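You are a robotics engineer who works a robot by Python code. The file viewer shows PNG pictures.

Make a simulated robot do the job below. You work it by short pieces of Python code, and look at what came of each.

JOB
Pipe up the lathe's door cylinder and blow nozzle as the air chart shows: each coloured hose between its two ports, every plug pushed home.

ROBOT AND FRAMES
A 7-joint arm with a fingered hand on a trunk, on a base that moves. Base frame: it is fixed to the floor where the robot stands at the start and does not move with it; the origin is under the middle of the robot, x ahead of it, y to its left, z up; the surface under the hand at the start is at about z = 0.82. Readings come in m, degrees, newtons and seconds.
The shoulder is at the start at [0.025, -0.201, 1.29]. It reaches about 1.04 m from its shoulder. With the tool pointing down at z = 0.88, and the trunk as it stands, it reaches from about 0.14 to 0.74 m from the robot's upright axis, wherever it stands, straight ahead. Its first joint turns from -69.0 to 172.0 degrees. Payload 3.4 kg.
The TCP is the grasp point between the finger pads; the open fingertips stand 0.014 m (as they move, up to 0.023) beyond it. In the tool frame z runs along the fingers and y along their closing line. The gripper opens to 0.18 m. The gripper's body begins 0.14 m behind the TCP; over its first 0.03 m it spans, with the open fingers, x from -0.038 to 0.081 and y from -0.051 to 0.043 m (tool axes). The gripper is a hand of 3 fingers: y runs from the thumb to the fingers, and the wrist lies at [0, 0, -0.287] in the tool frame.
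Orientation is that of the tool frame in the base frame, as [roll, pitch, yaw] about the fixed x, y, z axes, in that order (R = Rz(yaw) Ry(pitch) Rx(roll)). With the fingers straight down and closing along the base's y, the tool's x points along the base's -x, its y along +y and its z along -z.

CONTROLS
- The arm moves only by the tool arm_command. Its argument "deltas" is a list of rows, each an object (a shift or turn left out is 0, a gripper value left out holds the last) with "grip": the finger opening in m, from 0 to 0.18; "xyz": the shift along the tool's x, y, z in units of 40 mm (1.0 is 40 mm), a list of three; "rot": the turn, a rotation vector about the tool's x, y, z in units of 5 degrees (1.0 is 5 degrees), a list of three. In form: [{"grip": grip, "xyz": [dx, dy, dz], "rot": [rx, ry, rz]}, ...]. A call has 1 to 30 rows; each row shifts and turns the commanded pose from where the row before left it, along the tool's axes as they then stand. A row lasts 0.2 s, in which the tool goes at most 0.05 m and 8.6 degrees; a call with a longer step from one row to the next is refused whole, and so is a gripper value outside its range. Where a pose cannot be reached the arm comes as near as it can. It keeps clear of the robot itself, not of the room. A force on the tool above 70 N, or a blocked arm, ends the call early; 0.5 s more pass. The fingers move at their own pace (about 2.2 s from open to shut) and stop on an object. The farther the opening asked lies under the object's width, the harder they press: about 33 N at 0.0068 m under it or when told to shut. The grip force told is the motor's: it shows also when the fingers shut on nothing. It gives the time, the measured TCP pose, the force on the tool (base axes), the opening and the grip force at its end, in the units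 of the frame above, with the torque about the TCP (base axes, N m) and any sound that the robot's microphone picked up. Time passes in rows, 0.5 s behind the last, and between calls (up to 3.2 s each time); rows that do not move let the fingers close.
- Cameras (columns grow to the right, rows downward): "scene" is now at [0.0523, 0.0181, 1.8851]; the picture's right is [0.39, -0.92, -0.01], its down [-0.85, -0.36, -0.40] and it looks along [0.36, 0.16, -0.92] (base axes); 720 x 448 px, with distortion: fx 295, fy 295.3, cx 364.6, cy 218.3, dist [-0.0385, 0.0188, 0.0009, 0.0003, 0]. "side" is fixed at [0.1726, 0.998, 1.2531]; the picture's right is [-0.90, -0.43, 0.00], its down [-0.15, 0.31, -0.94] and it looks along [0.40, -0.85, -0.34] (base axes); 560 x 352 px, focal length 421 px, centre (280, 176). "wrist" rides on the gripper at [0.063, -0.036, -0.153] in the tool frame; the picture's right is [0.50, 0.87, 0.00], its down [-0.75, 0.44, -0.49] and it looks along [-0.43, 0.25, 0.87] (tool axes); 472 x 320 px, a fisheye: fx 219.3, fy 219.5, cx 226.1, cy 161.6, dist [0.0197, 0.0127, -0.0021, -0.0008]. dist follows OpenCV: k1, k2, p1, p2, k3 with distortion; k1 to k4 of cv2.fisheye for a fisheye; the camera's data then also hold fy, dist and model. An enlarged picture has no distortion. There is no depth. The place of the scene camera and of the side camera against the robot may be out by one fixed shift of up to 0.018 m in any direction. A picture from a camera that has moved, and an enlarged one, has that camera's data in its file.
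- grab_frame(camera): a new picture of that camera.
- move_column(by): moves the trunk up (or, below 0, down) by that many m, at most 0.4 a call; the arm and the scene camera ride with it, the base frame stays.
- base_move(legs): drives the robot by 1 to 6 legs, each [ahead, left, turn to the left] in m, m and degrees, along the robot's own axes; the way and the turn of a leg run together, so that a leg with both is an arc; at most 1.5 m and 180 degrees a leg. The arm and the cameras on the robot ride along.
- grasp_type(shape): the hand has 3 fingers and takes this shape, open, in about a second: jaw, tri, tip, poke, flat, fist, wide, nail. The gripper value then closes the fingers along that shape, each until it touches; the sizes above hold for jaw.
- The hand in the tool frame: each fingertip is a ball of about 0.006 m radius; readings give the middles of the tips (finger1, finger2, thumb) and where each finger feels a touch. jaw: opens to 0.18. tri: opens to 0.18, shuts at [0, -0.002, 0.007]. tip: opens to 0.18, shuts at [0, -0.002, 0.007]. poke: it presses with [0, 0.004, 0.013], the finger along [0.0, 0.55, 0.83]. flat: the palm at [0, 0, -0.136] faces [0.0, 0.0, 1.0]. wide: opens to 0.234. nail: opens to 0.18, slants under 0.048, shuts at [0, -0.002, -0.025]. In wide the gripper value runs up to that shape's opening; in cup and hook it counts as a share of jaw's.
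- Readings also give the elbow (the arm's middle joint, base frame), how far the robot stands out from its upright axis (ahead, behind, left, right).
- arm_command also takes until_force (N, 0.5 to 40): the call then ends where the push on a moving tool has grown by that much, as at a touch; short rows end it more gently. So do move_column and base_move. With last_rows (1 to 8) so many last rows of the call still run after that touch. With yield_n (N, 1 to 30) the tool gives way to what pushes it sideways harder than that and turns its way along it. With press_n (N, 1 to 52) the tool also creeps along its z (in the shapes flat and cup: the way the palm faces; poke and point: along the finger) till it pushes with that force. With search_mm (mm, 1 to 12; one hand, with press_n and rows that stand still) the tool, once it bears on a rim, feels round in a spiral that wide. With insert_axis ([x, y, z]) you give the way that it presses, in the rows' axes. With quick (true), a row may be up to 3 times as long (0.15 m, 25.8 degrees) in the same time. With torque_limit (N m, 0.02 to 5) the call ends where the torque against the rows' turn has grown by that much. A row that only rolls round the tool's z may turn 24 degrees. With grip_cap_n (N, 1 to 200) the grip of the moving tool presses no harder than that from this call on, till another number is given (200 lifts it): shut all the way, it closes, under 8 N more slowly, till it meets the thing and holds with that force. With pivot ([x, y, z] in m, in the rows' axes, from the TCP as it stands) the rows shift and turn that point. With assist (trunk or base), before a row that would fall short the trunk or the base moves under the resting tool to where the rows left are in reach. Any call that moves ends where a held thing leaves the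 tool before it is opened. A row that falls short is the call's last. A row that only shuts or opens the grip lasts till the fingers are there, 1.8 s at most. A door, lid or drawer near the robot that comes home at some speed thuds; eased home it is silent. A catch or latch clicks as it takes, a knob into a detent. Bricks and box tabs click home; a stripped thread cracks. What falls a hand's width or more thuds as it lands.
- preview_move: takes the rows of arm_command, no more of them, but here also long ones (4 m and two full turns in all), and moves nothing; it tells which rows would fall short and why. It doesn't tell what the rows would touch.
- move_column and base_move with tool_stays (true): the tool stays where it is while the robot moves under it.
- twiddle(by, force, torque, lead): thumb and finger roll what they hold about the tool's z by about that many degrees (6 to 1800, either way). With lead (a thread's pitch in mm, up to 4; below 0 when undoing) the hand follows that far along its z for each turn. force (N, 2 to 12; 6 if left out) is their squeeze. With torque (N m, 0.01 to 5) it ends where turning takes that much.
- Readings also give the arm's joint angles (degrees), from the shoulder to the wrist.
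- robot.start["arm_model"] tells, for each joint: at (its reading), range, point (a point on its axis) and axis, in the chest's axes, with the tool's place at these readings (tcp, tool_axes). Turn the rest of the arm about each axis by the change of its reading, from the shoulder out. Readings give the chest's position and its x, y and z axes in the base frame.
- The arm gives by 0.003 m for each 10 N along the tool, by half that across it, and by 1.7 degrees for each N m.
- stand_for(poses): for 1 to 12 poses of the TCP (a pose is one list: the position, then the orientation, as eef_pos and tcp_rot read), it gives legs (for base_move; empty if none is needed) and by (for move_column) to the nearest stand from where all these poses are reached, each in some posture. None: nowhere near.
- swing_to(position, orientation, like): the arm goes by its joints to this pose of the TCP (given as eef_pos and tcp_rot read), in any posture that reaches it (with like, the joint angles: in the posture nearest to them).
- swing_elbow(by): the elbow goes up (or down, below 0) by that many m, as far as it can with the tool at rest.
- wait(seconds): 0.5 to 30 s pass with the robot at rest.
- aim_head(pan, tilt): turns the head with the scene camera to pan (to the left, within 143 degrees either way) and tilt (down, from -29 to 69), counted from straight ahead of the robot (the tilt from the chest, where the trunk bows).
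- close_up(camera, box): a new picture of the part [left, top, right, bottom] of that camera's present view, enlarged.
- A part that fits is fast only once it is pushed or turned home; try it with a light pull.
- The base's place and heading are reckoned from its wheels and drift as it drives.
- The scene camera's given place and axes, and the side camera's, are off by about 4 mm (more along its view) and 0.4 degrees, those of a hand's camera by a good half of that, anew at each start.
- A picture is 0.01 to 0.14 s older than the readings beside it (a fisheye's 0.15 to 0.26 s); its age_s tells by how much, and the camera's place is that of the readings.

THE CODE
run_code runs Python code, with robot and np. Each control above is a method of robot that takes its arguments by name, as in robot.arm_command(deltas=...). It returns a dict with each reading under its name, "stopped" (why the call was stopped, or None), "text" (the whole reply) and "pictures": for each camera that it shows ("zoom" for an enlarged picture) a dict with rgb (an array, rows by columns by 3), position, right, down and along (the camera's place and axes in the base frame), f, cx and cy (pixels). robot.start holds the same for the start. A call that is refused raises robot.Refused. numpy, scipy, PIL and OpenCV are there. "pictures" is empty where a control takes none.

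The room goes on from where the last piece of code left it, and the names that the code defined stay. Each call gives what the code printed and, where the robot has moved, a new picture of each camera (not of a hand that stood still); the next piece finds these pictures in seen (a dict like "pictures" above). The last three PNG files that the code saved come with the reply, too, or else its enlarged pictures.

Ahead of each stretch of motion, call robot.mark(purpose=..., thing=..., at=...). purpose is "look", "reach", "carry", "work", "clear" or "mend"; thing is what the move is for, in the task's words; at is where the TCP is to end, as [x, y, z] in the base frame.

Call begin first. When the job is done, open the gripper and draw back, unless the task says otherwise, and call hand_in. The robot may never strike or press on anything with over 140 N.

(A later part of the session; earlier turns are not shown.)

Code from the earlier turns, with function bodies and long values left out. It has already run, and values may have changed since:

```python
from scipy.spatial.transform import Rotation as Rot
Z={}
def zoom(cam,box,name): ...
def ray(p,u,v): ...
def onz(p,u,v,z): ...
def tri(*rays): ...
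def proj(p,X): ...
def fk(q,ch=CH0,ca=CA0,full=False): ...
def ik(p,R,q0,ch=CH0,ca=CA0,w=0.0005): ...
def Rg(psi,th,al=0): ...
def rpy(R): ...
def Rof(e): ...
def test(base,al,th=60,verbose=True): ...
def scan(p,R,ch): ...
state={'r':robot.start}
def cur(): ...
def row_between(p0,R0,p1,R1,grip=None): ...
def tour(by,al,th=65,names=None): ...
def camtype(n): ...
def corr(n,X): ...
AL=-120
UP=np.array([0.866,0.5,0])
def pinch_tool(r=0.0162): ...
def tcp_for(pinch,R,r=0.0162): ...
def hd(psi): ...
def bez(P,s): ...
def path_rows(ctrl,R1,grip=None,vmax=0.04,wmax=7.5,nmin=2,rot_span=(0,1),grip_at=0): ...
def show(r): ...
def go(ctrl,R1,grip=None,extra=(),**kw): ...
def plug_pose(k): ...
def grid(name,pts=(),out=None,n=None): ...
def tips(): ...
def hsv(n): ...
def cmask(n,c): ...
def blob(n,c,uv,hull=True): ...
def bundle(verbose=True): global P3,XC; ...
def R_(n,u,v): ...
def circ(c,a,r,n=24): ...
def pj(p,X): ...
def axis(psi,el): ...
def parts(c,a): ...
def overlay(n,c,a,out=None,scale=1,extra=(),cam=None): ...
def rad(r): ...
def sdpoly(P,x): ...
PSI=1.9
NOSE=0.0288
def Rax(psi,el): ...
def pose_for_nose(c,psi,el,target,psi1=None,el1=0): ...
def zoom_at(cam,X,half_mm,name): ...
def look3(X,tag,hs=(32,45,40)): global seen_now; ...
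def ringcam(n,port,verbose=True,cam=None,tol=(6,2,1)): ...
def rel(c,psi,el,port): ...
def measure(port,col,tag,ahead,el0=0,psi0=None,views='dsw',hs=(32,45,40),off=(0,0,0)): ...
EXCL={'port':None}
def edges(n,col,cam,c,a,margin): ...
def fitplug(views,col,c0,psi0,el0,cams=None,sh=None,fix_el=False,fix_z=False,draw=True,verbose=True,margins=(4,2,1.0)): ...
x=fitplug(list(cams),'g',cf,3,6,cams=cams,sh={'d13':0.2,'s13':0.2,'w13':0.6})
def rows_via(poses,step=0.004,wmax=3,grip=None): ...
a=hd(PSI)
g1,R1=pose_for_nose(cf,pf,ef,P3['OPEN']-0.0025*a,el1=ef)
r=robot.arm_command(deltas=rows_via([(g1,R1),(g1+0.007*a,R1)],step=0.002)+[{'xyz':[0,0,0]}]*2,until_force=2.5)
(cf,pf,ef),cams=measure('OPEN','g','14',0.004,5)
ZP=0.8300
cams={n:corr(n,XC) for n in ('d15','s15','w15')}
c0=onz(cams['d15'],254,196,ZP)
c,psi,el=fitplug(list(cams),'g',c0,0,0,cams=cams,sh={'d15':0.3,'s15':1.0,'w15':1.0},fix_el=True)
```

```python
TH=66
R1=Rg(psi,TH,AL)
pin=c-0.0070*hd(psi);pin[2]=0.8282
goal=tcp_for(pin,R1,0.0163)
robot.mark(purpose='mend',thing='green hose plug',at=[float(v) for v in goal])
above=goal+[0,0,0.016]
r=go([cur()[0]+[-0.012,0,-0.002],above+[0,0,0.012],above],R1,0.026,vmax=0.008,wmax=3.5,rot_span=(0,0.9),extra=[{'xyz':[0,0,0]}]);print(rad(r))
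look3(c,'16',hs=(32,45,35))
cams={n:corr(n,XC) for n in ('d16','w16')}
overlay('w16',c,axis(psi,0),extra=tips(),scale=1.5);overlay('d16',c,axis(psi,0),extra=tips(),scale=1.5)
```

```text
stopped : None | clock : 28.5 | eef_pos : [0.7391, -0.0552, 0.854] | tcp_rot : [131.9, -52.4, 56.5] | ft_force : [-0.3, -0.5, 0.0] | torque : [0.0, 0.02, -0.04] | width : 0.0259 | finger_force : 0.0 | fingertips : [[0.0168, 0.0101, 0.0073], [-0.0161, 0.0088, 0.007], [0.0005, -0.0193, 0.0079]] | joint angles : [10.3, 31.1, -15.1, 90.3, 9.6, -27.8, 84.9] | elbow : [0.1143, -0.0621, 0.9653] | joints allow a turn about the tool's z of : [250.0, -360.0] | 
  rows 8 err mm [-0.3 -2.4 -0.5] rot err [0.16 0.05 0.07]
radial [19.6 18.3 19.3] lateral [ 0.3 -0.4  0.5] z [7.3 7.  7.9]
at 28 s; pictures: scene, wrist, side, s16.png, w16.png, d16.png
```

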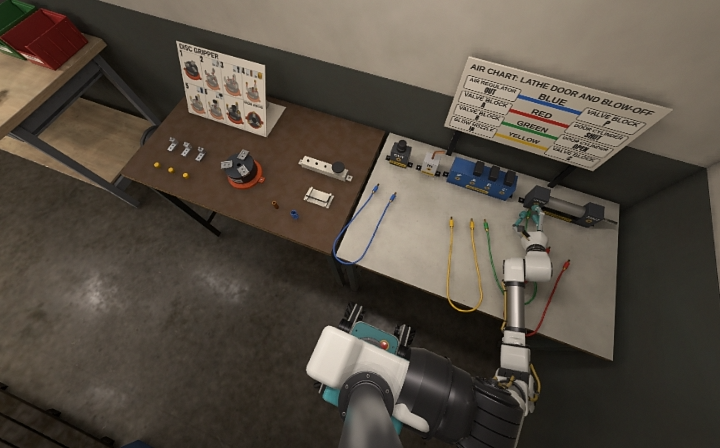

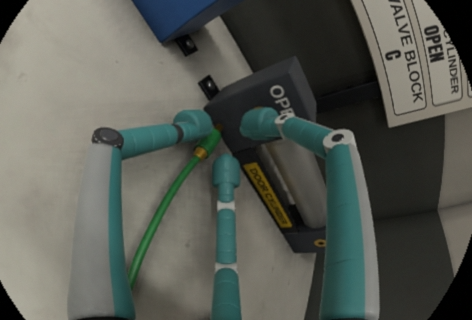

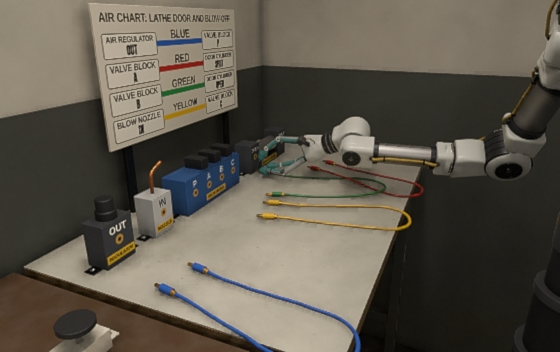

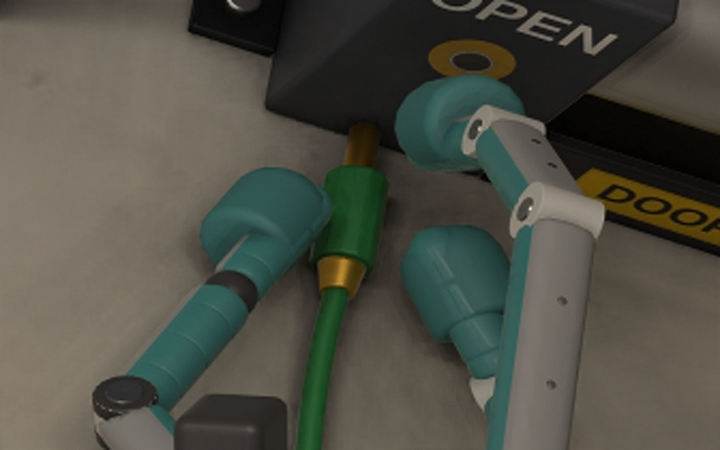

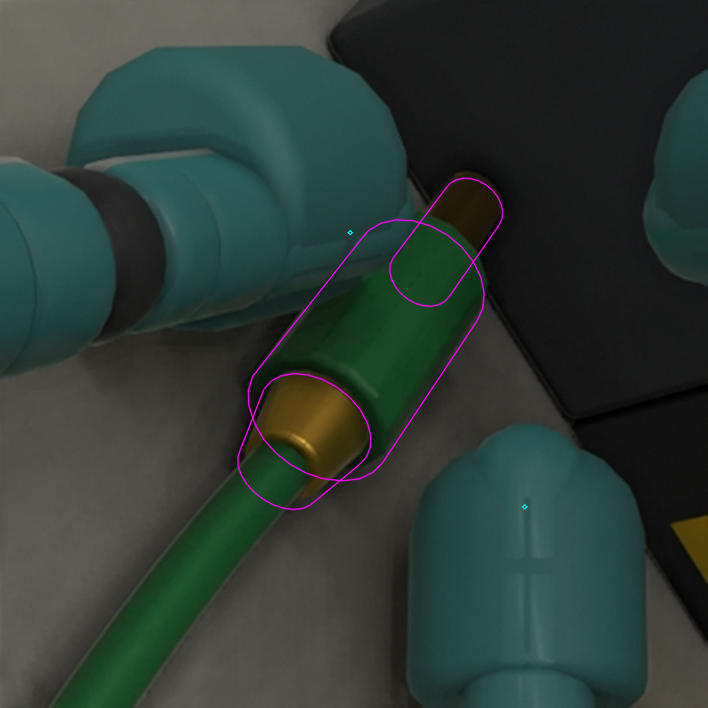

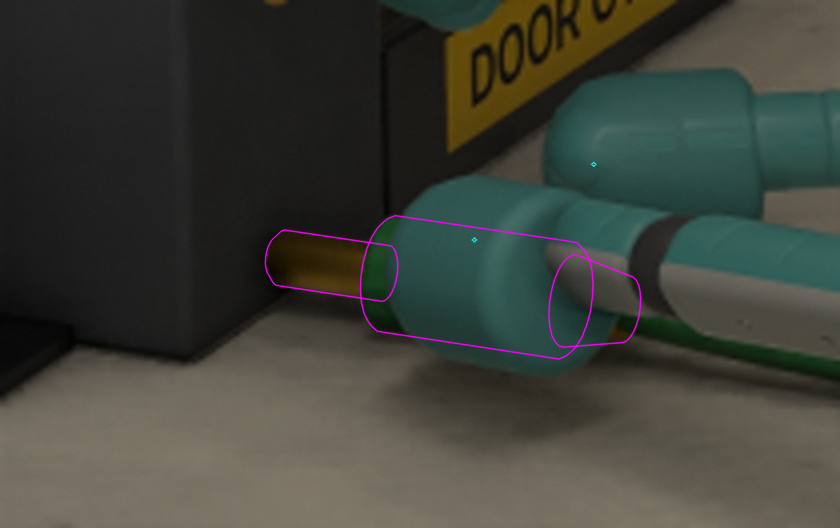

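```python
WT=[]
def wrel(pic,r=None):
    r=r or state['r'];p=np.array(r['eef_pos']);R=Rof(r['tcp_rot'])
    B=np.array([pic['right'],pic['down'],pic['along']]).T
    return R.T@(pic['position']-p),R.T@B
WT.append(wrel(robot.start['pictures']['wrist'],robot.start));WT.append(wrel(Z['w16']))
for t,B in WT:print(t,np.round(Rot.from_matrix(B).as_euler('xyz',degrees=True),2))
robot.mark(purpose='mend',thing='green hose plug',at=[float(v) for v in goal+[0,0,-0.003]])
rows=rows_via([(goal+[0,0,0.007],R1)],step=0.005)+[dict(d,grip=0.019) for d in [{'xyz':[float(v) for v in R1.T@np.array([0,0,-0.002])/0.04]}]*3]+[{'xyz':[float(v) for v in R1.T@np.array([0,0,-0.001])/0.04]}]*9
r=robot.arm_command(deltas=rows,until_force=7);show(r);print(rad(r));print(tips())
look3(c,'17',hs=(32,45,35))
overlay('w17',c,axis(psi,0),extra=tips(),scale=1.5);overlay('d17',c,axis(psi,0),extra=tips(),scale=1.5)
```

```text
[ 0.0618 -0.0344 -0.1524] [-29.35  -0.02  59.92]
[ 0.0647 -0.0365 -0.1511] [-29.45  -0.07  59.93]
stopped : stopped in row 14: the force on the tool changed by as much as was asked; the commanded pose now lies on the row's line, as far along as the tool got | clock : 31.9 | eef_pos : [0.7398, -0.0528, 0.8379] | tcp_rot : [131.4, -52.0, 56.9] | ft_force : [0.1, -0.5, 3.2] | torque : [-0.12, 0.03, 0.0] | width : 0.0206 | finger_force : 0.0 | fingertips : [[0.0125, 0.0079, 0.0064], [-0.0137, 0.008, 0.0069], [-0.0004, -0.0178, 0.007]] | touch : [None, [-0.0244, 0.0101, 0.0067], None] | joint angles : [10.3, 29.4, -14.9, 87.8, 8.5, -25.9, 83.8] | elbow : [0.1124, -0.0546, 0.9602] | joints allow a turn about the tool's z of : [250.0, -360.0] | stopped in row 14 : the force on the tool changed by as much as was asked; the commanded pose now lies on the row's line, as far along as the tool got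 | 
radial [14.8 15.9 17.8] lateral [ 0.6  0.1 -0.4] z [6.4 6.9 7. ]
[array([ 0.7517, -0.0529,  0.8488]), array([ 0.7433, -0.0665,  0.828 ]), array([ 0.7419, -0.0376,  0.8265])]
at 32 s; pictures: scene, wrist, side, s17.png, w17.png, d17.png
```

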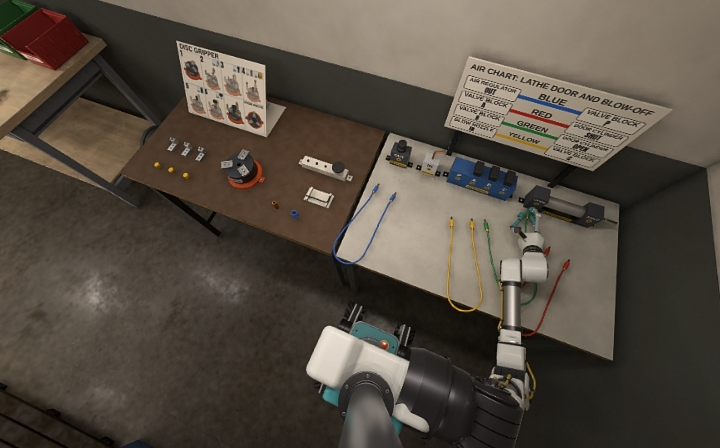

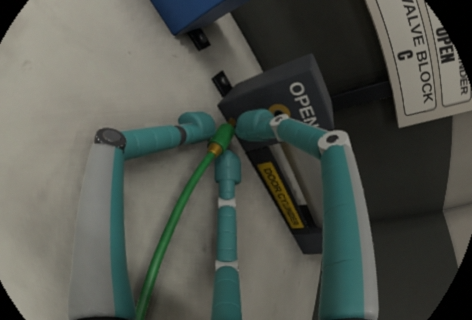

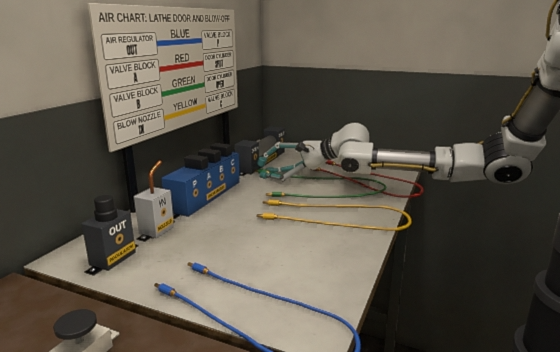

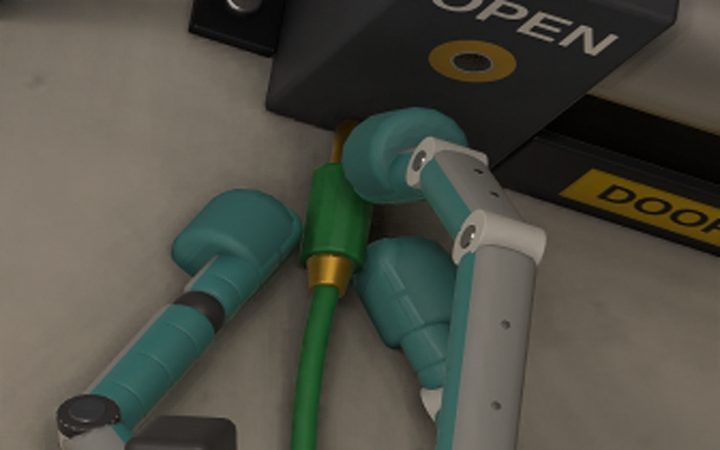

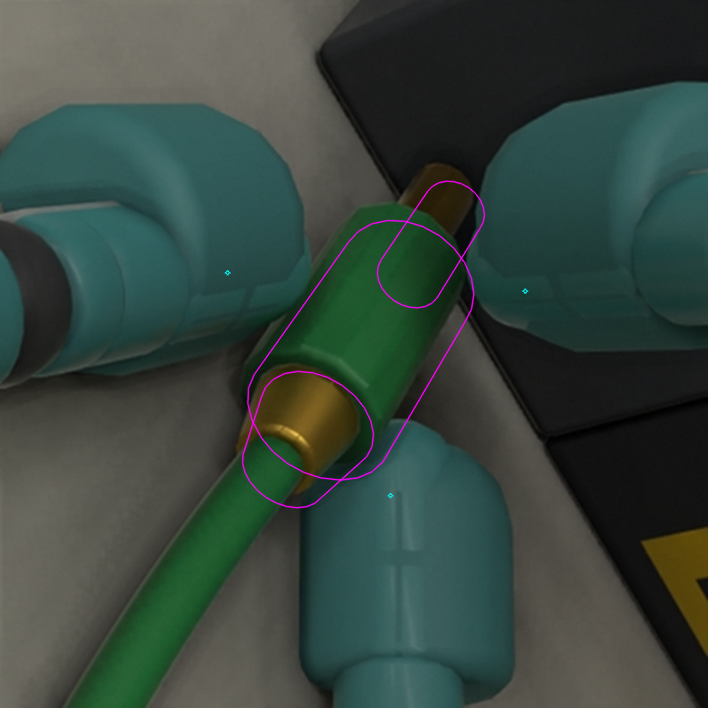

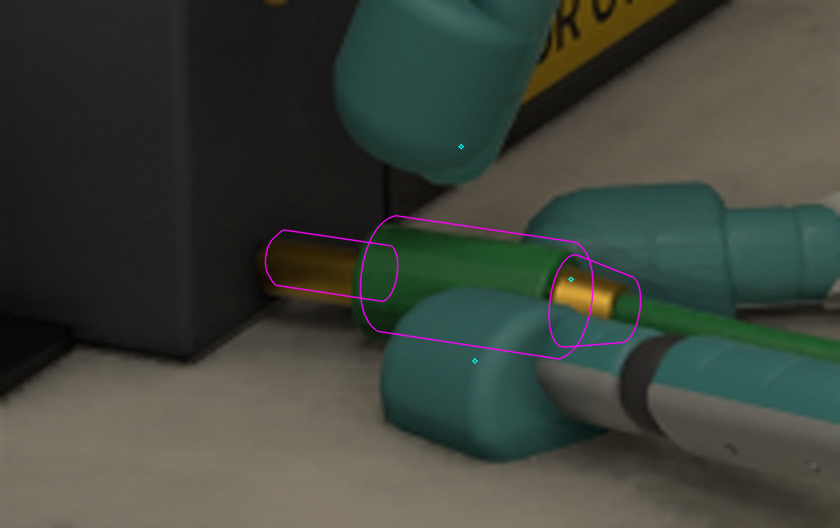

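```python
def dn(mm,R=None):
    R=cur()[1] if R is None else R
    return {'xyz':[float(v) for v in R.T@np.array([0,0,-mm/1000])/0.04]}
rows=[dict(dn(0.8),grip=0.0)]+[dn(0.55)]*4+[{'xyz':[0,0,0]}]*3
r=robot.arm_command(deltas=rows,grip_cap_n=7.9);show(r);print(rad(r));print(tips())
look3(c,'18',hs=(32,45,35))
overlay('w18',c,axis(psi,0),extra=tips(),scale=1.5);overlay('d18',c,axis(psi,0),extra=tips(),scale=1.5)
```

```text
stopped : None | clock : 33.8 | eef_pos : [0.74, -0.0519, 0.8354] | tcp_rot : [131.3, -52.4, 57.1] | ft_force : [0.4, 0.3, 5.4] | mean force : [1.29, 0.44, 4.25] | torque : [-0.01, -0.04, -0.02] | width : 0.013 | finger_force : 7.9 | fingertips : [[0.0055, 0.0038, 0.0068], [-0.0087, 0.0079, 0.0053], [0.0006, -0.0134, 0.0054]] | touch : [[0.0012, 0.0007, 0.0084], [-0.0085, 0.0032, 0.0068], [-0.0018, -0.0087, 0.007]] | joint angles : [10.0, 29.2, -14.7, 87.6, 8.4, -25.3, 83.8] | elbow : [0.114, -0.0564, 0.961] | joints allow a turn about the tool's z of : [250.0, -360.0] | 
radial [ 6.7 11.5 13.4] lateral [0.5 2.5 0.6] z [6.8 5.3 5.4]
[array([ 0.7489, -0.0521,  0.8388]), array([ 0.7438, -0.063 ,  0.83  ]), array([ 0.742 , -0.0399,  0.8276])]
at 34 s; pictures: scene, wrist, side, s18.png, w18.png, d18.png
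```

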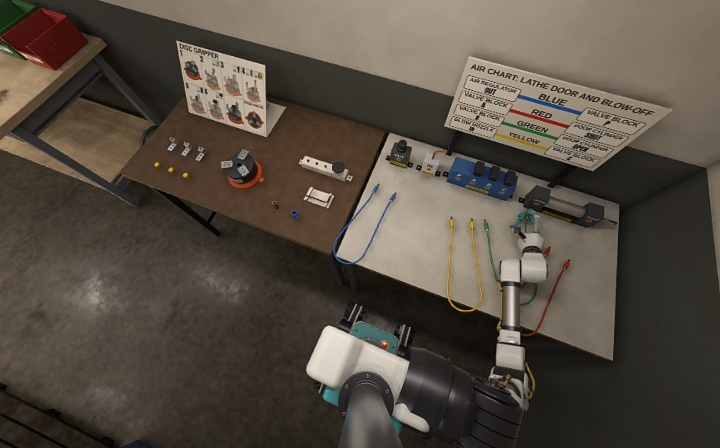

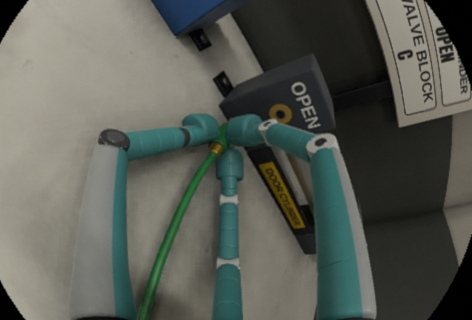

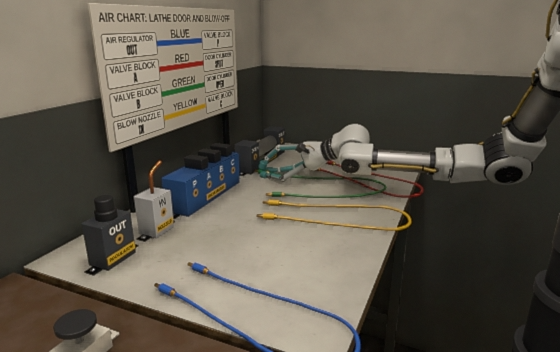

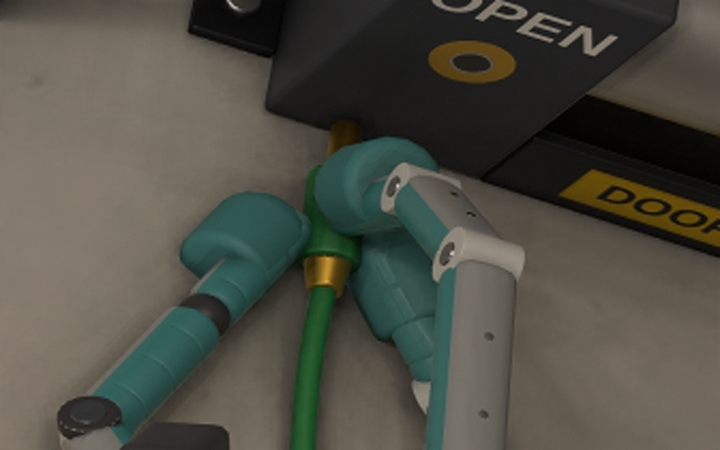

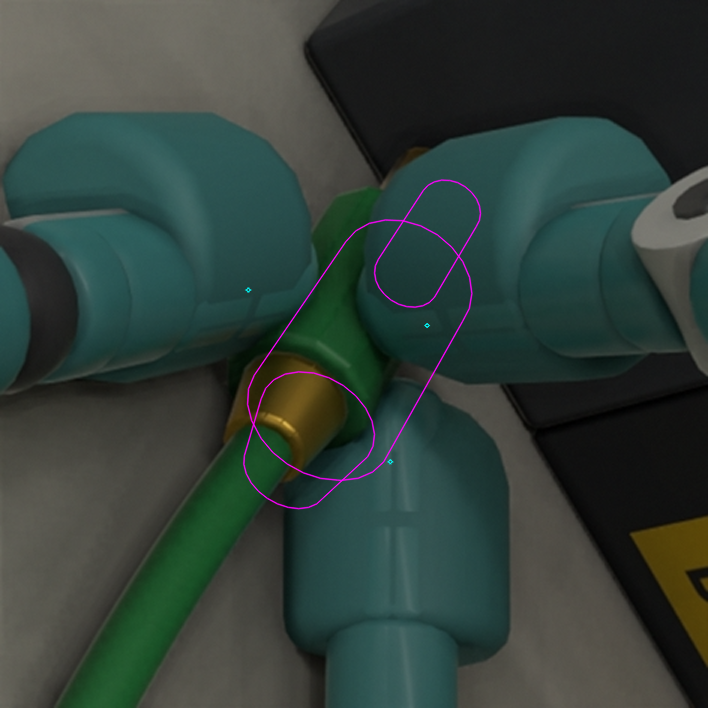

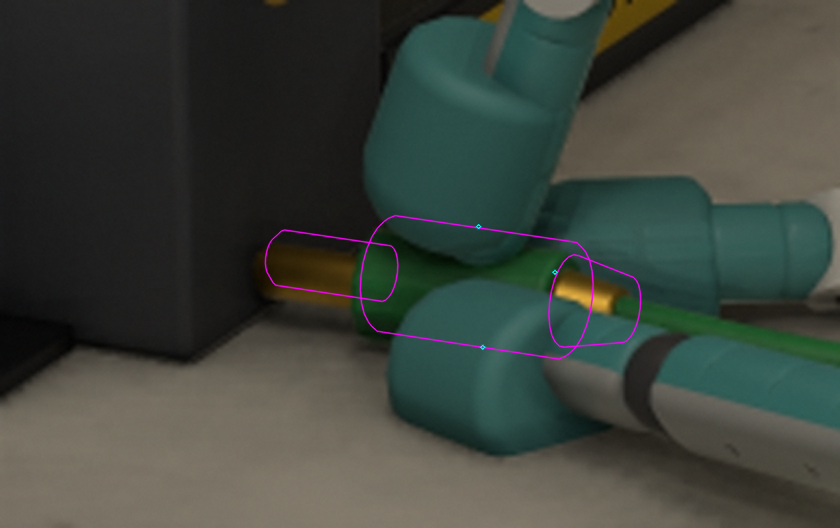

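```python
p,R=cur()
tgt=P3['OPEN']-0.011*hd(PSI)
goal,R1=pose_for_nose(c+[0,0.001,0.0003],PSI,0,tgt)
robot.mark(purpose='carry',thing='green hose plug to door cylinder OPEN',at=[float(v) for v in goal])
r=go([p+[-0.008,0,0.012],goal],R1,vmax=0.008,extra=[{'xyz':[0,0,0]}]);print(rad(r))
EXCL['port']='OPEN'
(cf,pf,ef),cams=measure('OPEN','g','19',-0.011,2)
```

```text
stopped : stopped in row 7: the held thing left the tool; the commanded pose is now the measured one | clock : 35.5 | eef_pos : [0.7321, -0.0536, 0.8531] | tcp_rot : [131.6, -52.4, 56.7] | ft_force : [0.0, 0.1, -0.3] | torque : [-0.01, -0.01, 0.01] | width : 0.0 | finger_force : 3.9 | fingertips : [[0.0044, 0.0022, 0.0078], [-0.006, 0.0042, 0.0093], [-0.0006, -0.0073, 0.0075]] | joint angles : [8.9, 30.6, -14.0, 91.6, 9.2, -28.1, 84.2] | elbow : [0.1037, -0.0616, 0.9634] | joints allow a turn about the tool's z of : [250.0, -360.0] | stopped in row 7 : the held thing left the tool; the commanded pose is now the measured one | 
  rows 9 err mm [  2.3   5.4 -23.8] rot err [ 0.1   0.15 -0.16]
radial [4.9 7.3 7.3] lateral [-0.3  0.6 -0.6] z [7.8 9.3 7.5]
d19 ring shift mm [-0.05 -0.26 -0.08] n 223 223 rms 0.08
s19 ring shift mm [ 0.38  0.38 -0.12] n 198 198 rms 0.15
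w19 ring shift mm [-1.26 -0.14 -0.31] n 218 242 rms 0.31
plug [ 0.741  -0.0653  0.8729] psi -11.2 el -5.1 shifts [ 0.   0.1 -0.  -0.   1.4 -0.2] n [75, 3, 42] cost 20.8
nose rel. port: ahead -10.4 left -13.2 up -1.9 mm; yaw -13.1 pitch -5.1
in tool [ 0.0127  0.0211 -0.0002] [0.1579 0.3495 0.9235]
at 35 s; pictures: scene, wrist, side, s19.png, w19.png, fit.png
```

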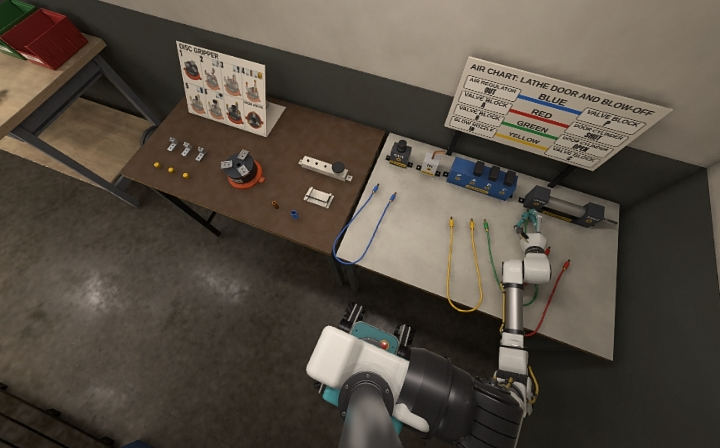

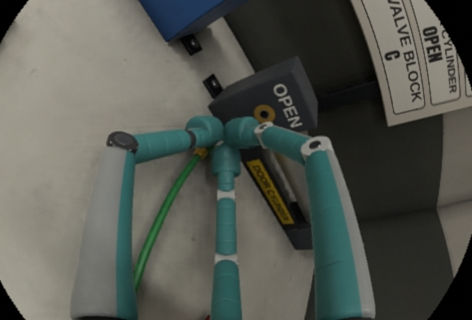

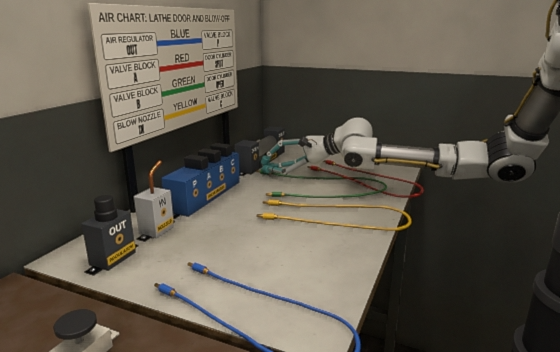

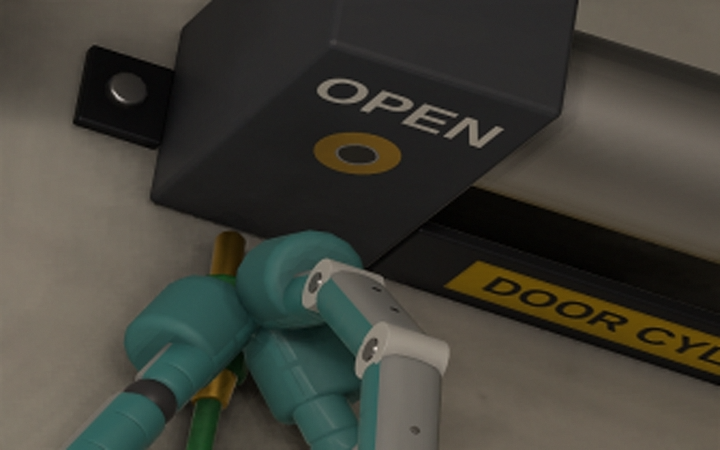

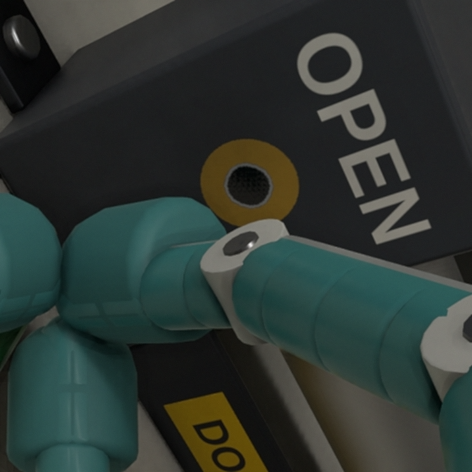

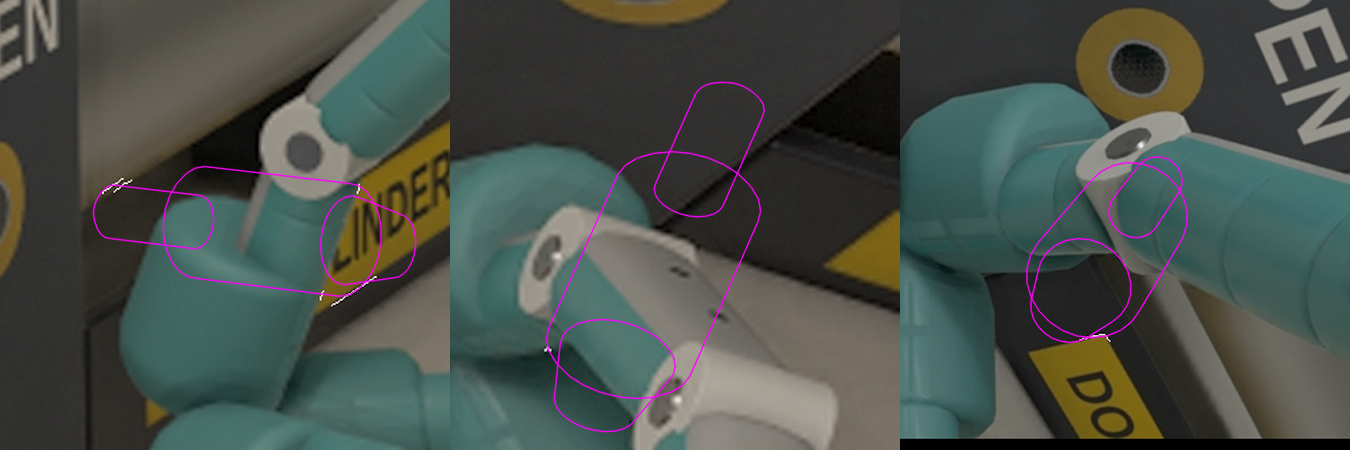

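```python
EXCL['port']=None
look3(np.array([0.73,-0.055,0.865]),'20',hs=(75,80,90))
for nm,a_,b_ in (('valve top C-corner',('s2',197,137),('d2',274,130)),('cyl top near OPEN',('s2',308,176),('d2',327,100)),('nozzle top L',('s1',351,185),('d1',286,54)),('reg top L',('s1',172,130),('d1',127,139))):
    X,e=tri(R_(*a_),R_(*b_));print(nm,X,np.round(e,4),X[2]-0.8724)
```

```text
valve top C-corner [0.7745 0.0446 0.9134] [0.0005 0.0005] 0.041030847558846895
cyl top near OPEN [ 0.7791 -0.0318  0.9104] [0.0031 0.0031] 0.038001018326035085
nozzle top L [0.7661 0.4091 0.9072] [0.0016 0.0016] 0.03478003968089194
reg top L [0.762  0.5469 0.9074] [0.0006 0.0006] 0.03500015226193254
at 35 s; pictures: d20.png, s20.png, w20.png
```

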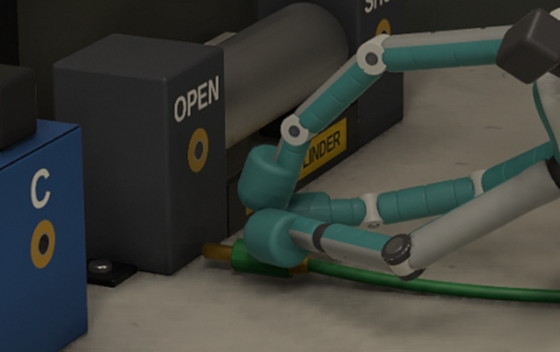

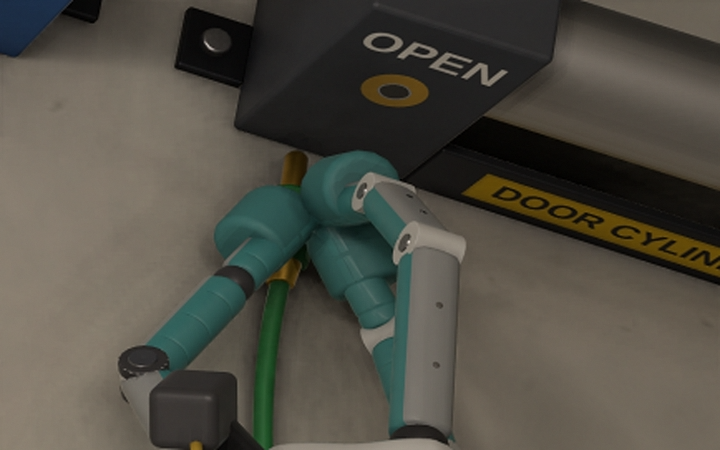

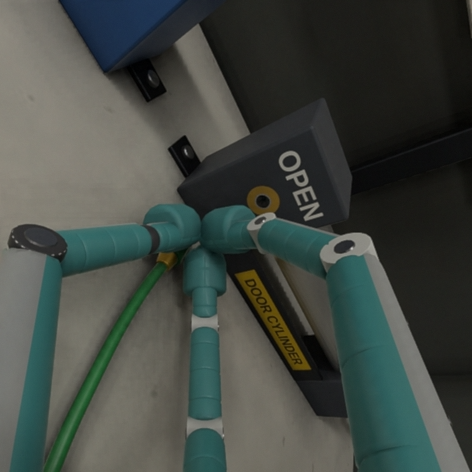

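```python
p,R=cur()
for nm,a_,b_,w_ in (('dist',(294,130),(362,191),(259,221)),('knuckle',(371,58),(405,242),(344,247))):
    X,e=tri(R_('d20',*a_),R_('s20',*b_),R_('w20',*w_));t=R.T@(X-p);print(nm,X,np.round(e,4),t,'radial',t@UP,'lat',t@np.array([-0.5,0.866,0]))
print(state['r']['fingertips'])
look3(np.array([0.742,-0.052,0.832]),'21',hs=(32,45,40))
cams={n:corr(n,XC) for n in ('d21','s21','w21')}
c,psi,el=fitplug(list(cams),'g',np.array([0.743,-0.051,0.830]),0,0,cams=cams,sh={'d21':0.3,'s21':1.0,'w21':1.0},fix_el=True)
print('nose gap',(c+NOSE*hd(psi)-P3['OPEN'])@hd(PSI))
```

```text
dist [ 0.7262 -0.0467  0.8902] [0.0014 0.0006 0.0018] [ 0.031   0.0096 -0.0202] radial 0.0316204925433151 lat -0.007146776145320364
knuckle [ 0.6904 -0.0474  0.9262] [0.0011 0.0005 0.0011] [ 0.0471  0.0184 -0.0676] radial 0.050026516369731114 lat -0.007612274392206522
[[0.0044, 0.0022, 0.0078], [-0.006, 0.0042, 0.0093], [-0.0006, -0.0073, 0.0075]]
plug [ 0.7437 -0.0507  0.8301] psi 3.6 el -0.0 shifts [ 0.  -0.   0.1  0.7 -0.2 -1.2] n [111, 184, 189] cost 31.3
nose gap -0.006428471257731906
at 35 s; pictures: s21.png, w21.png, fit.png
```

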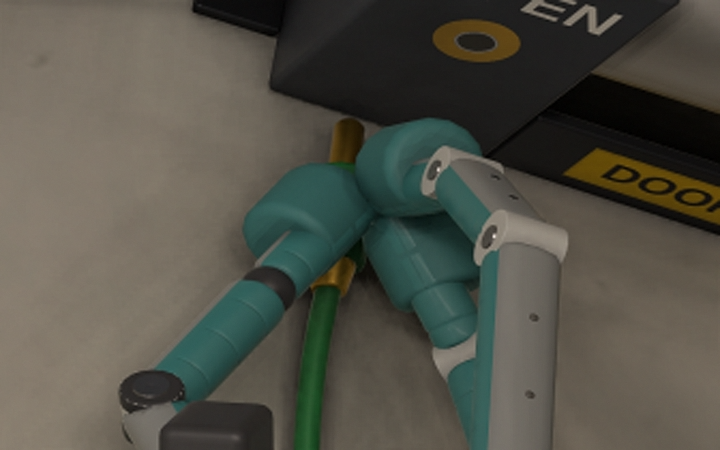

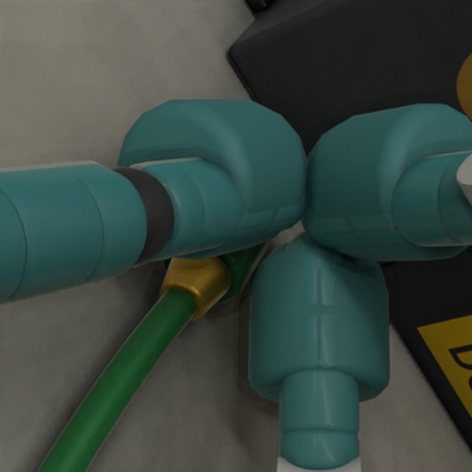

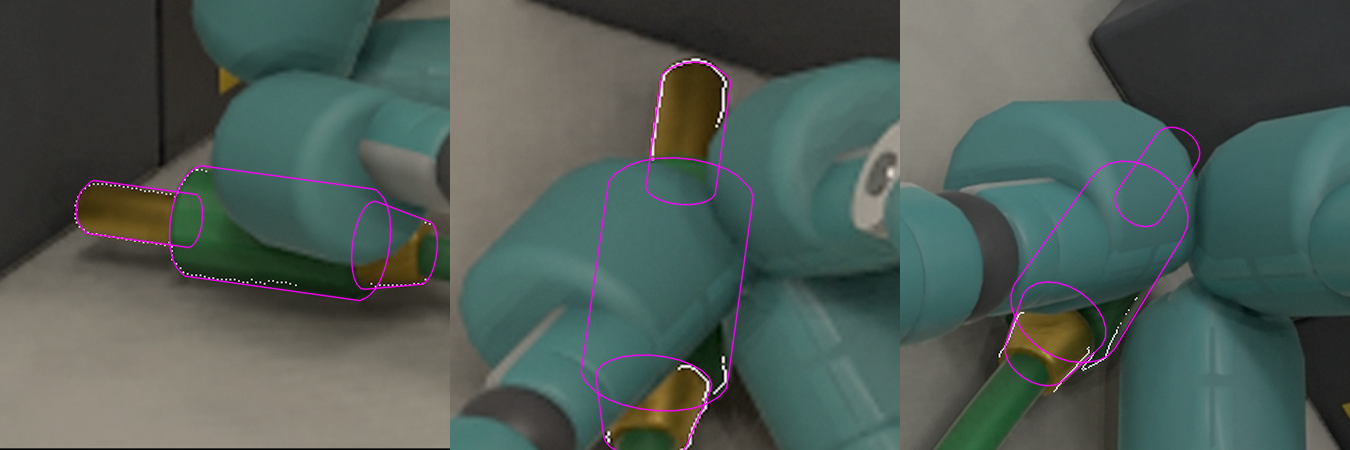

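```python
R1=Rg(psi,66,AL)
pin=c-0.003*hd(psi);pin[2]=0.8288
goal=tcp_for(pin,R1,0.0163)
robot.mark(purpose='mend',thing='green hose plug',at=[float(v) for v in goal-0.03*hd(psi)])
p,R=cur()
rows=rows_via([(np.r_[goal[:2],p[2]-0.002],R1)],step=0.004,grip=0.027)+[{'xyz':[0,0,0]}]
rows+=[dn(13.2/3,R1)]*3+[{'xyz':[0,0,0]},{'grip':0.013},{'grip':0.013}]
r=robot.arm_command(deltas=rows,grip_cap_n=2.5);show(r);print(rad(r),tips())
p,R=cur()
r=robot.arm_command(deltas=rows_via([(p-0.032*hd(psi),R)],step=0.008)+[{'xyz':[0,0,0]},{'grip':0.033}]);show(r);print(rad(r))
look3(c-0.03*hd(psi),'22',hs=(40,50,45))
```

```text
stopped : None | clock : 38.0 | eef_pos : [0.7374, -0.0509, 0.8364] | tcp_rot : [131.8, -52.4, 58.1] | ft_force : [0.1, 0.1, 0.1] | mean force : [-0.03, -0.12, 1.21] | torque : [-0.01, 0.01, 0.01] | width : 0.0168 | finger_force : 2.0 | fingertips : [[0.008, 0.0052, 0.0061], [-0.0118, 0.0078, 0.0073], [-0.0001, -0.0141, 0.0065]] | touch : [None, [-0.0085, 0.0042, 0.0068], [-0.0025, -0.0078, 0.0075]] | joint angles : [9.9, 31.2, -15.9, 88.4, 11.7, -24.9, 82.5] | elbow : [0.1101, -0.0633, 0.9633] | joints allow a turn about the tool's z of : [250.0, -360.0] | 
radial [ 9.5 14.1 14.1] lateral [ 0.5  0.9 -0.1] z [6.1 7.3 6.5] [array([ 0.7469, -0.0509,  0.8426]), array([ 0.7422, -0.0633,  0.8276]), array([ 0.7397, -0.0386,  0.8273])]
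stopped : None | clock : 40.6 | eef_pos : [0.7048, -0.0526, 0.8396] | tcp_rot : [131.7, -52.3, 58.4] | ft_force : [0.2, 0.7, 2.0] | mean force : [-0.02, 0.13, 0.85] | torque : [0.01, 0.01, 0.0] | width : 0.0321 | finger_force : 0.0 | fingertips : [[0.0193, 0.0104, 0.0071], [-0.0199, 0.0116, 0.0071], [-0.0007, -0.0221, 0.0066]] | touch : [None, [-0.0293, 0.014, 0.0072], [-0.0036, -0.0234, 0.0149]] | joint angles : [4.4, 32.1, -13.1, 94.1, 10.5, -25.8, 83.3] | elbow : [0.0781, -0.0716, 0.9606] | joints allow a turn about the tool's z of : [250.0, -360.0] | 
radial [21.9 23.  22.1] lateral [-0.6  0.1 -0.7] z [7.1 7.1 6.6]
at 41 s; pictures: scene, wrist, side, d22.png, s22.png, w22.png
```

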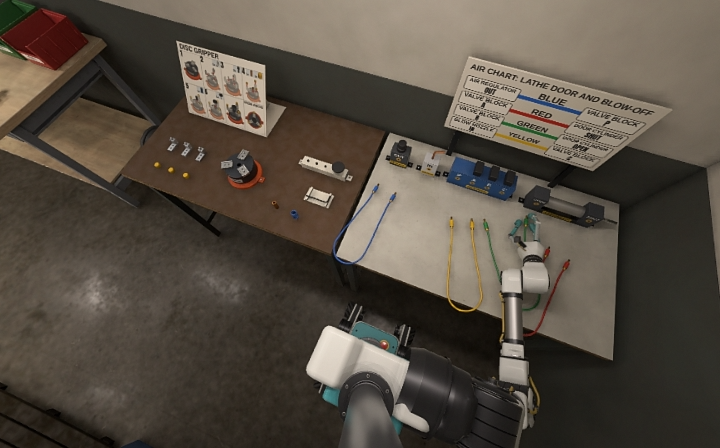

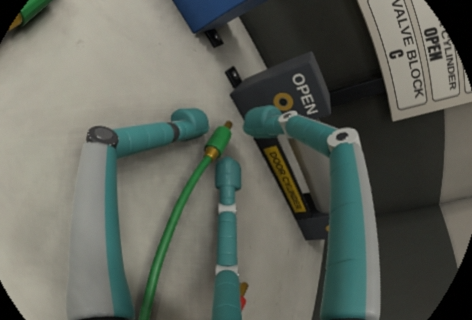

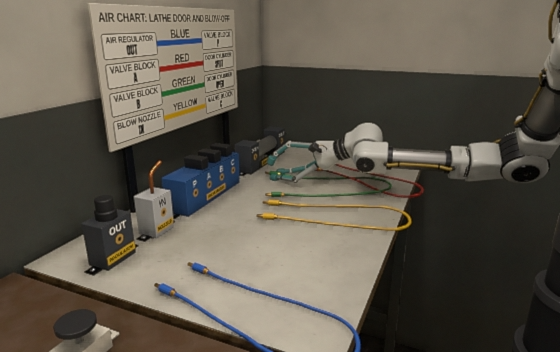

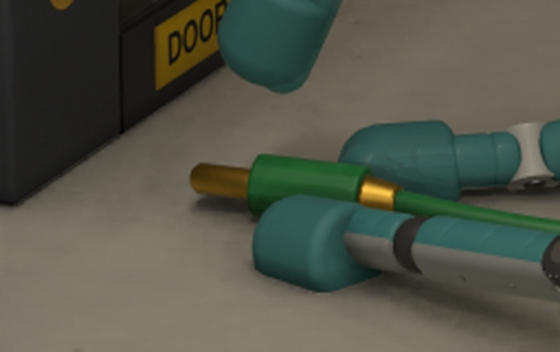

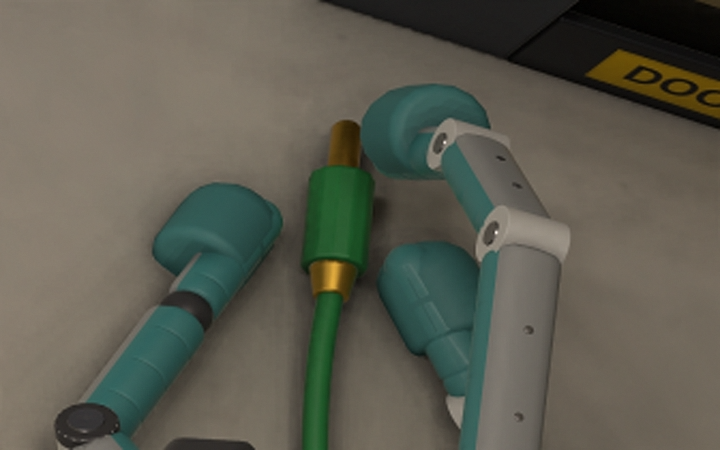

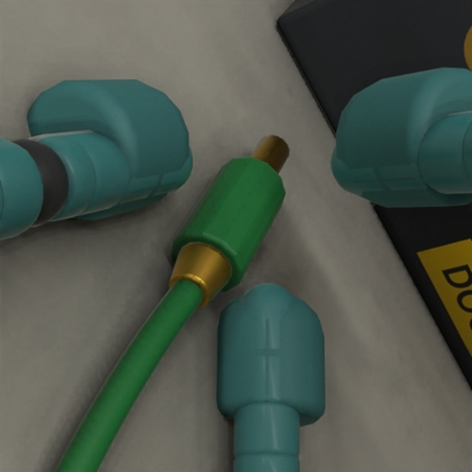

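```python
cams={n:corr(n,XC) for n in ('d22','s22','w22')}
c,psi,el=fitplug(list(cams),'g',c-0.032*hd(psi),psi,0,cams=cams,sh={'d22':0.3,'s22':1.0,'w22':1.0},fix_el=True)
TAU=12;ALA=-90;GT=np.array([0,-0.005,0.007])
def graspA(c,psi,s0=0.018,z=0.8301,tau=None):
    R=Rg(psi,TAU if tau is None else tau,ALA);G=c-(s0-0.013)*hd(psi);G[2]=z
    return G-R@GT,R
goal,R1=graspA(c,psi)
hov=goal+[0,0,0.022]
p,R=cur()
rows=path_rows([p+[0,0,0.03],hov+[0,0,0.01],hov],R1,0.033,rot_span=(0.1,1),wmax=8)
print(robot.preview_move(deltas=rows)['text'])
robot.mark(purpose='mend',thing='green hose plug',at=[float(v) for v in goal])
r=go([p+[0,0,0.03],hov+[0,0,0.01],hov],R1,0.033,rot_span=(0.1,1),wmax=8,extra=[{'xyz':[0,0,0]}]);print(rad(r))
look3(c+[0,0,0.01],'23',hs=(45,60,45))
overlay('w23',c,axis(psi,0),extra=tips(),scale=1.5);overlay('d23',c,axis(psi,0),extra=tips(),scale=1.5)
```

```text
plug [ 0.7126 -0.0513  0.8295] psi 6.0 el 0.0 shifts [ 0.  -0.1  0.4  0.7 -0.7 -1. ] n [124, 184, 244] cost 26.8
every row is in reach
fingertips at the last pose, as now bent (base frame): [[0.729, -0.066, 0.854], [0.692, -0.071, 0.846], [0.707, -0.035, 0.85]]
stopped : None | clock : 43.2 | eef_pos : [0.7093, -0.0575, 0.8569] | tcp_rot : [179.9, -12.0, 6.0] | ft_force : [0.4, 0.3, 0.8] | torque : [0.03, 0.03, 0.03] | width : 0.0318 | finger_force : 0.1 | fingertips : [[0.0193, 0.0104, 0.0071], [-0.0206, 0.0111, 0.0081], [-0.0001, -0.023, 0.0085]] | joint angles : [45.2, 28.9, -24.4, 72.4, 37.4, -94.3, 95.8] | elbow : [0.2887, -0.0474, 1.063] | joints allow a turn about the tool's z of : [120.0, -280.0] | 
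  rows 12 err mm [ 2.6 -0.6 -2. ] rot err [-0.1  -0.01 -0.05]
radial [21.9 23.4 23. ] lateral [-0.6 -0.7 -0.1] z [7.1 8.1 8.5]
at 43 s; pictures: scene, wrist, side, s23.png, w23.png, d23.png
```

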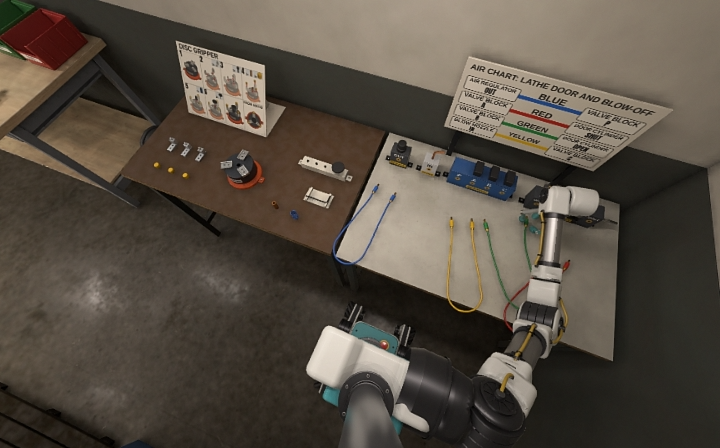

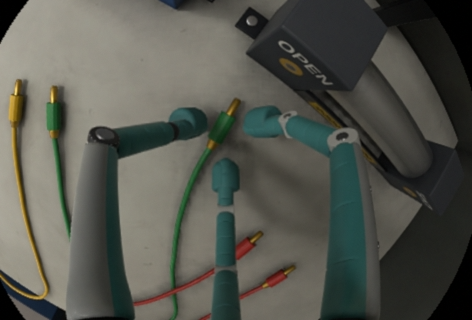

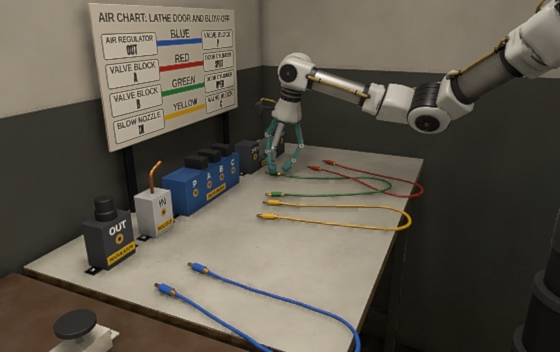

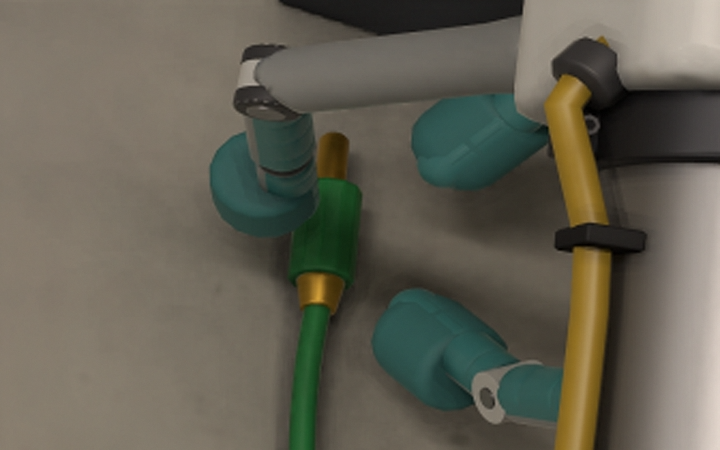

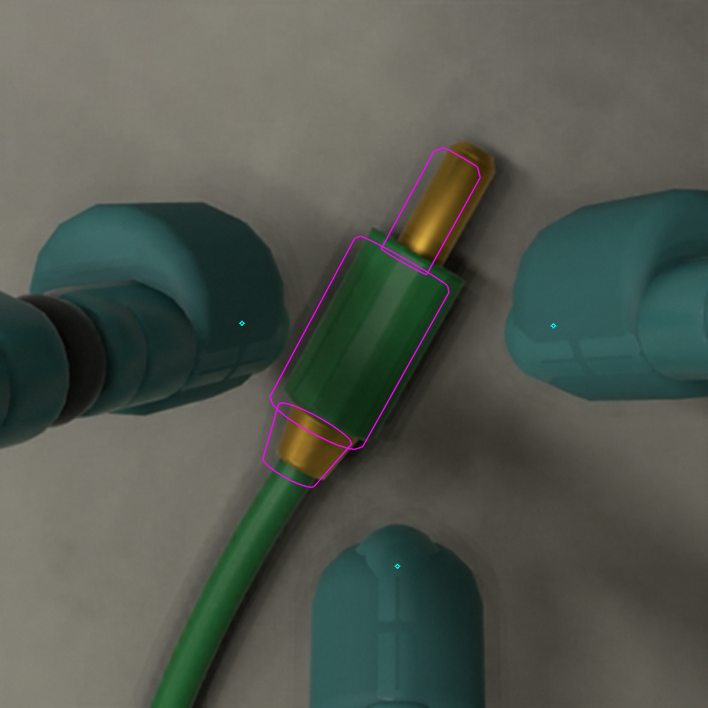

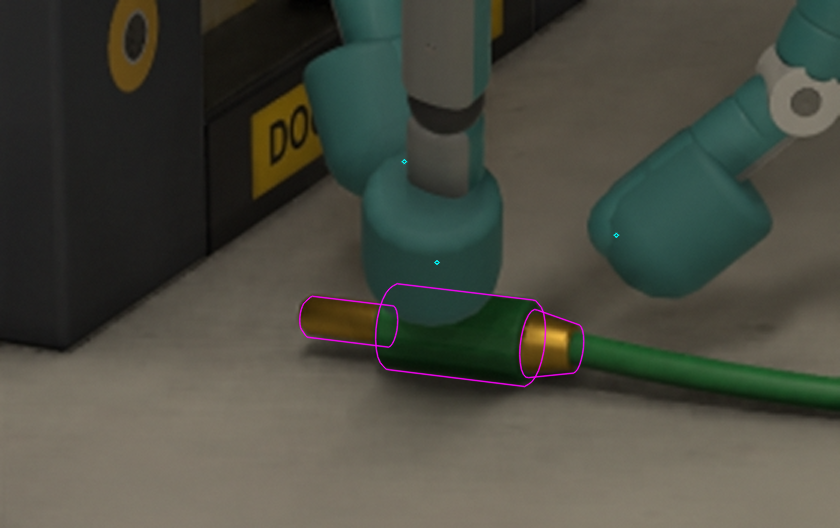

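```python
WPOS=np.array([0.063,-0.036,-0.153]);WB=Rot.from_euler('xyz',[-29.4,0,60],degrees=True).as_matrix()
def toolcam(n):
    p,R=cur();cam=dict(Z[n]);e=XC[12:18]
    B=R@WB;pos=p+R@WPOS+B@e[:3];B=B@Rot.from_rotvec(e[3:]).as_matrix()
    cam['position']=pos;cam['right'],cam['down'],cam['along']=B.T;return cam
print(wrel(Z['w23'])[0],Rot.from_matrix(wrel(Z['w23'])[1]).as_euler('xyz',degrees=True))
cams={'w23':toolcam('w23')}
x=fitplug(['w23'],'g',np.r_[c[:2],0.8297],psi,0,cams=cams,fix_el=True,fix_z=True,draw=False)
overlay('w23',x[0],axis(x[1],0),extra=tips(),scale=1.5,cam=cams['w23'])
c,psi,_=x
goal,R1=graspA(c,psi)
robot.mark(purpose='mend',thing='green hose plug',at=[float(v) for v in goal])
rows=rows_via([(goal+[0,0,0.010],R1)],step=0.005,grip=0.029)+[dn(2,R1)]*3+[dn(1,R1)]*4
r=robot.arm_command(deltas=rows,until_force=2.5);show(r);print(rad(r),tips())
look3(c,'24',hs=(35,50,35))
overlay('w24',c,axis(psi,0),extra=tips(),scale=1.5,cam=toolcam('w24'));overlay('d24',c,axis(psi,0),extra=tips(),scale=1.5)
```

```text
[ 0.0633 -0.0358 -0.1529] [-29.6473  -0.0008  60.1113]
plug [ 0.713  -0.0515  0.8297] psi 4.2 el -0.0 shifts [-0. -0.] n [203] cost 9.3
stopped : stopped in row 10: the force on the tool changed by as much as was asked; the commanded pose now lies on the row's line, as far along as the tool got | clock : 46.3 | eef_pos : [0.7056, -0.0557, 0.8376] | tcp_rot : [-179.9, -11.7, 4.3] | ft_force : [-1.0, 0.2, 3.4] | torque : [-0.01, 0.04, -0.03] | width : 0.0289 | finger_force : 0.0 | fingertips : [[0.0182, 0.0106, 0.008], [-0.0172, 0.0102, 0.0073], [-0.0008, -0.0208, 0.0071]] | touch : [None, [-0.0198, 0.0064, 0.0144], None] | joint angles : [43.9, 28.3, -24.4, 71.4, 36.3, -92.6, 97.0] | elbow : [0.2845, -0.0413, 1.0602] | joints allow a turn about the tool's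 z of : [110.0, -280.0] | stopped in row 10 : the force on the tool changed by as much as was asked; the commanded pose now lies on the row's line, as far along as the tool got | 
radial [21.1 20.  20.8] lateral [ 0.1  0.2 -0.8] z [8.  7.3 7.1] [array([ 0.7258, -0.0648,  0.8334]), array([ 0.691 , -0.067 ,  0.8269]), array([ 0.7047, -0.0349,  0.8305])]
at 46 s; pictures: scene, wrist, side, s24.png, w24.png, d24.png
```

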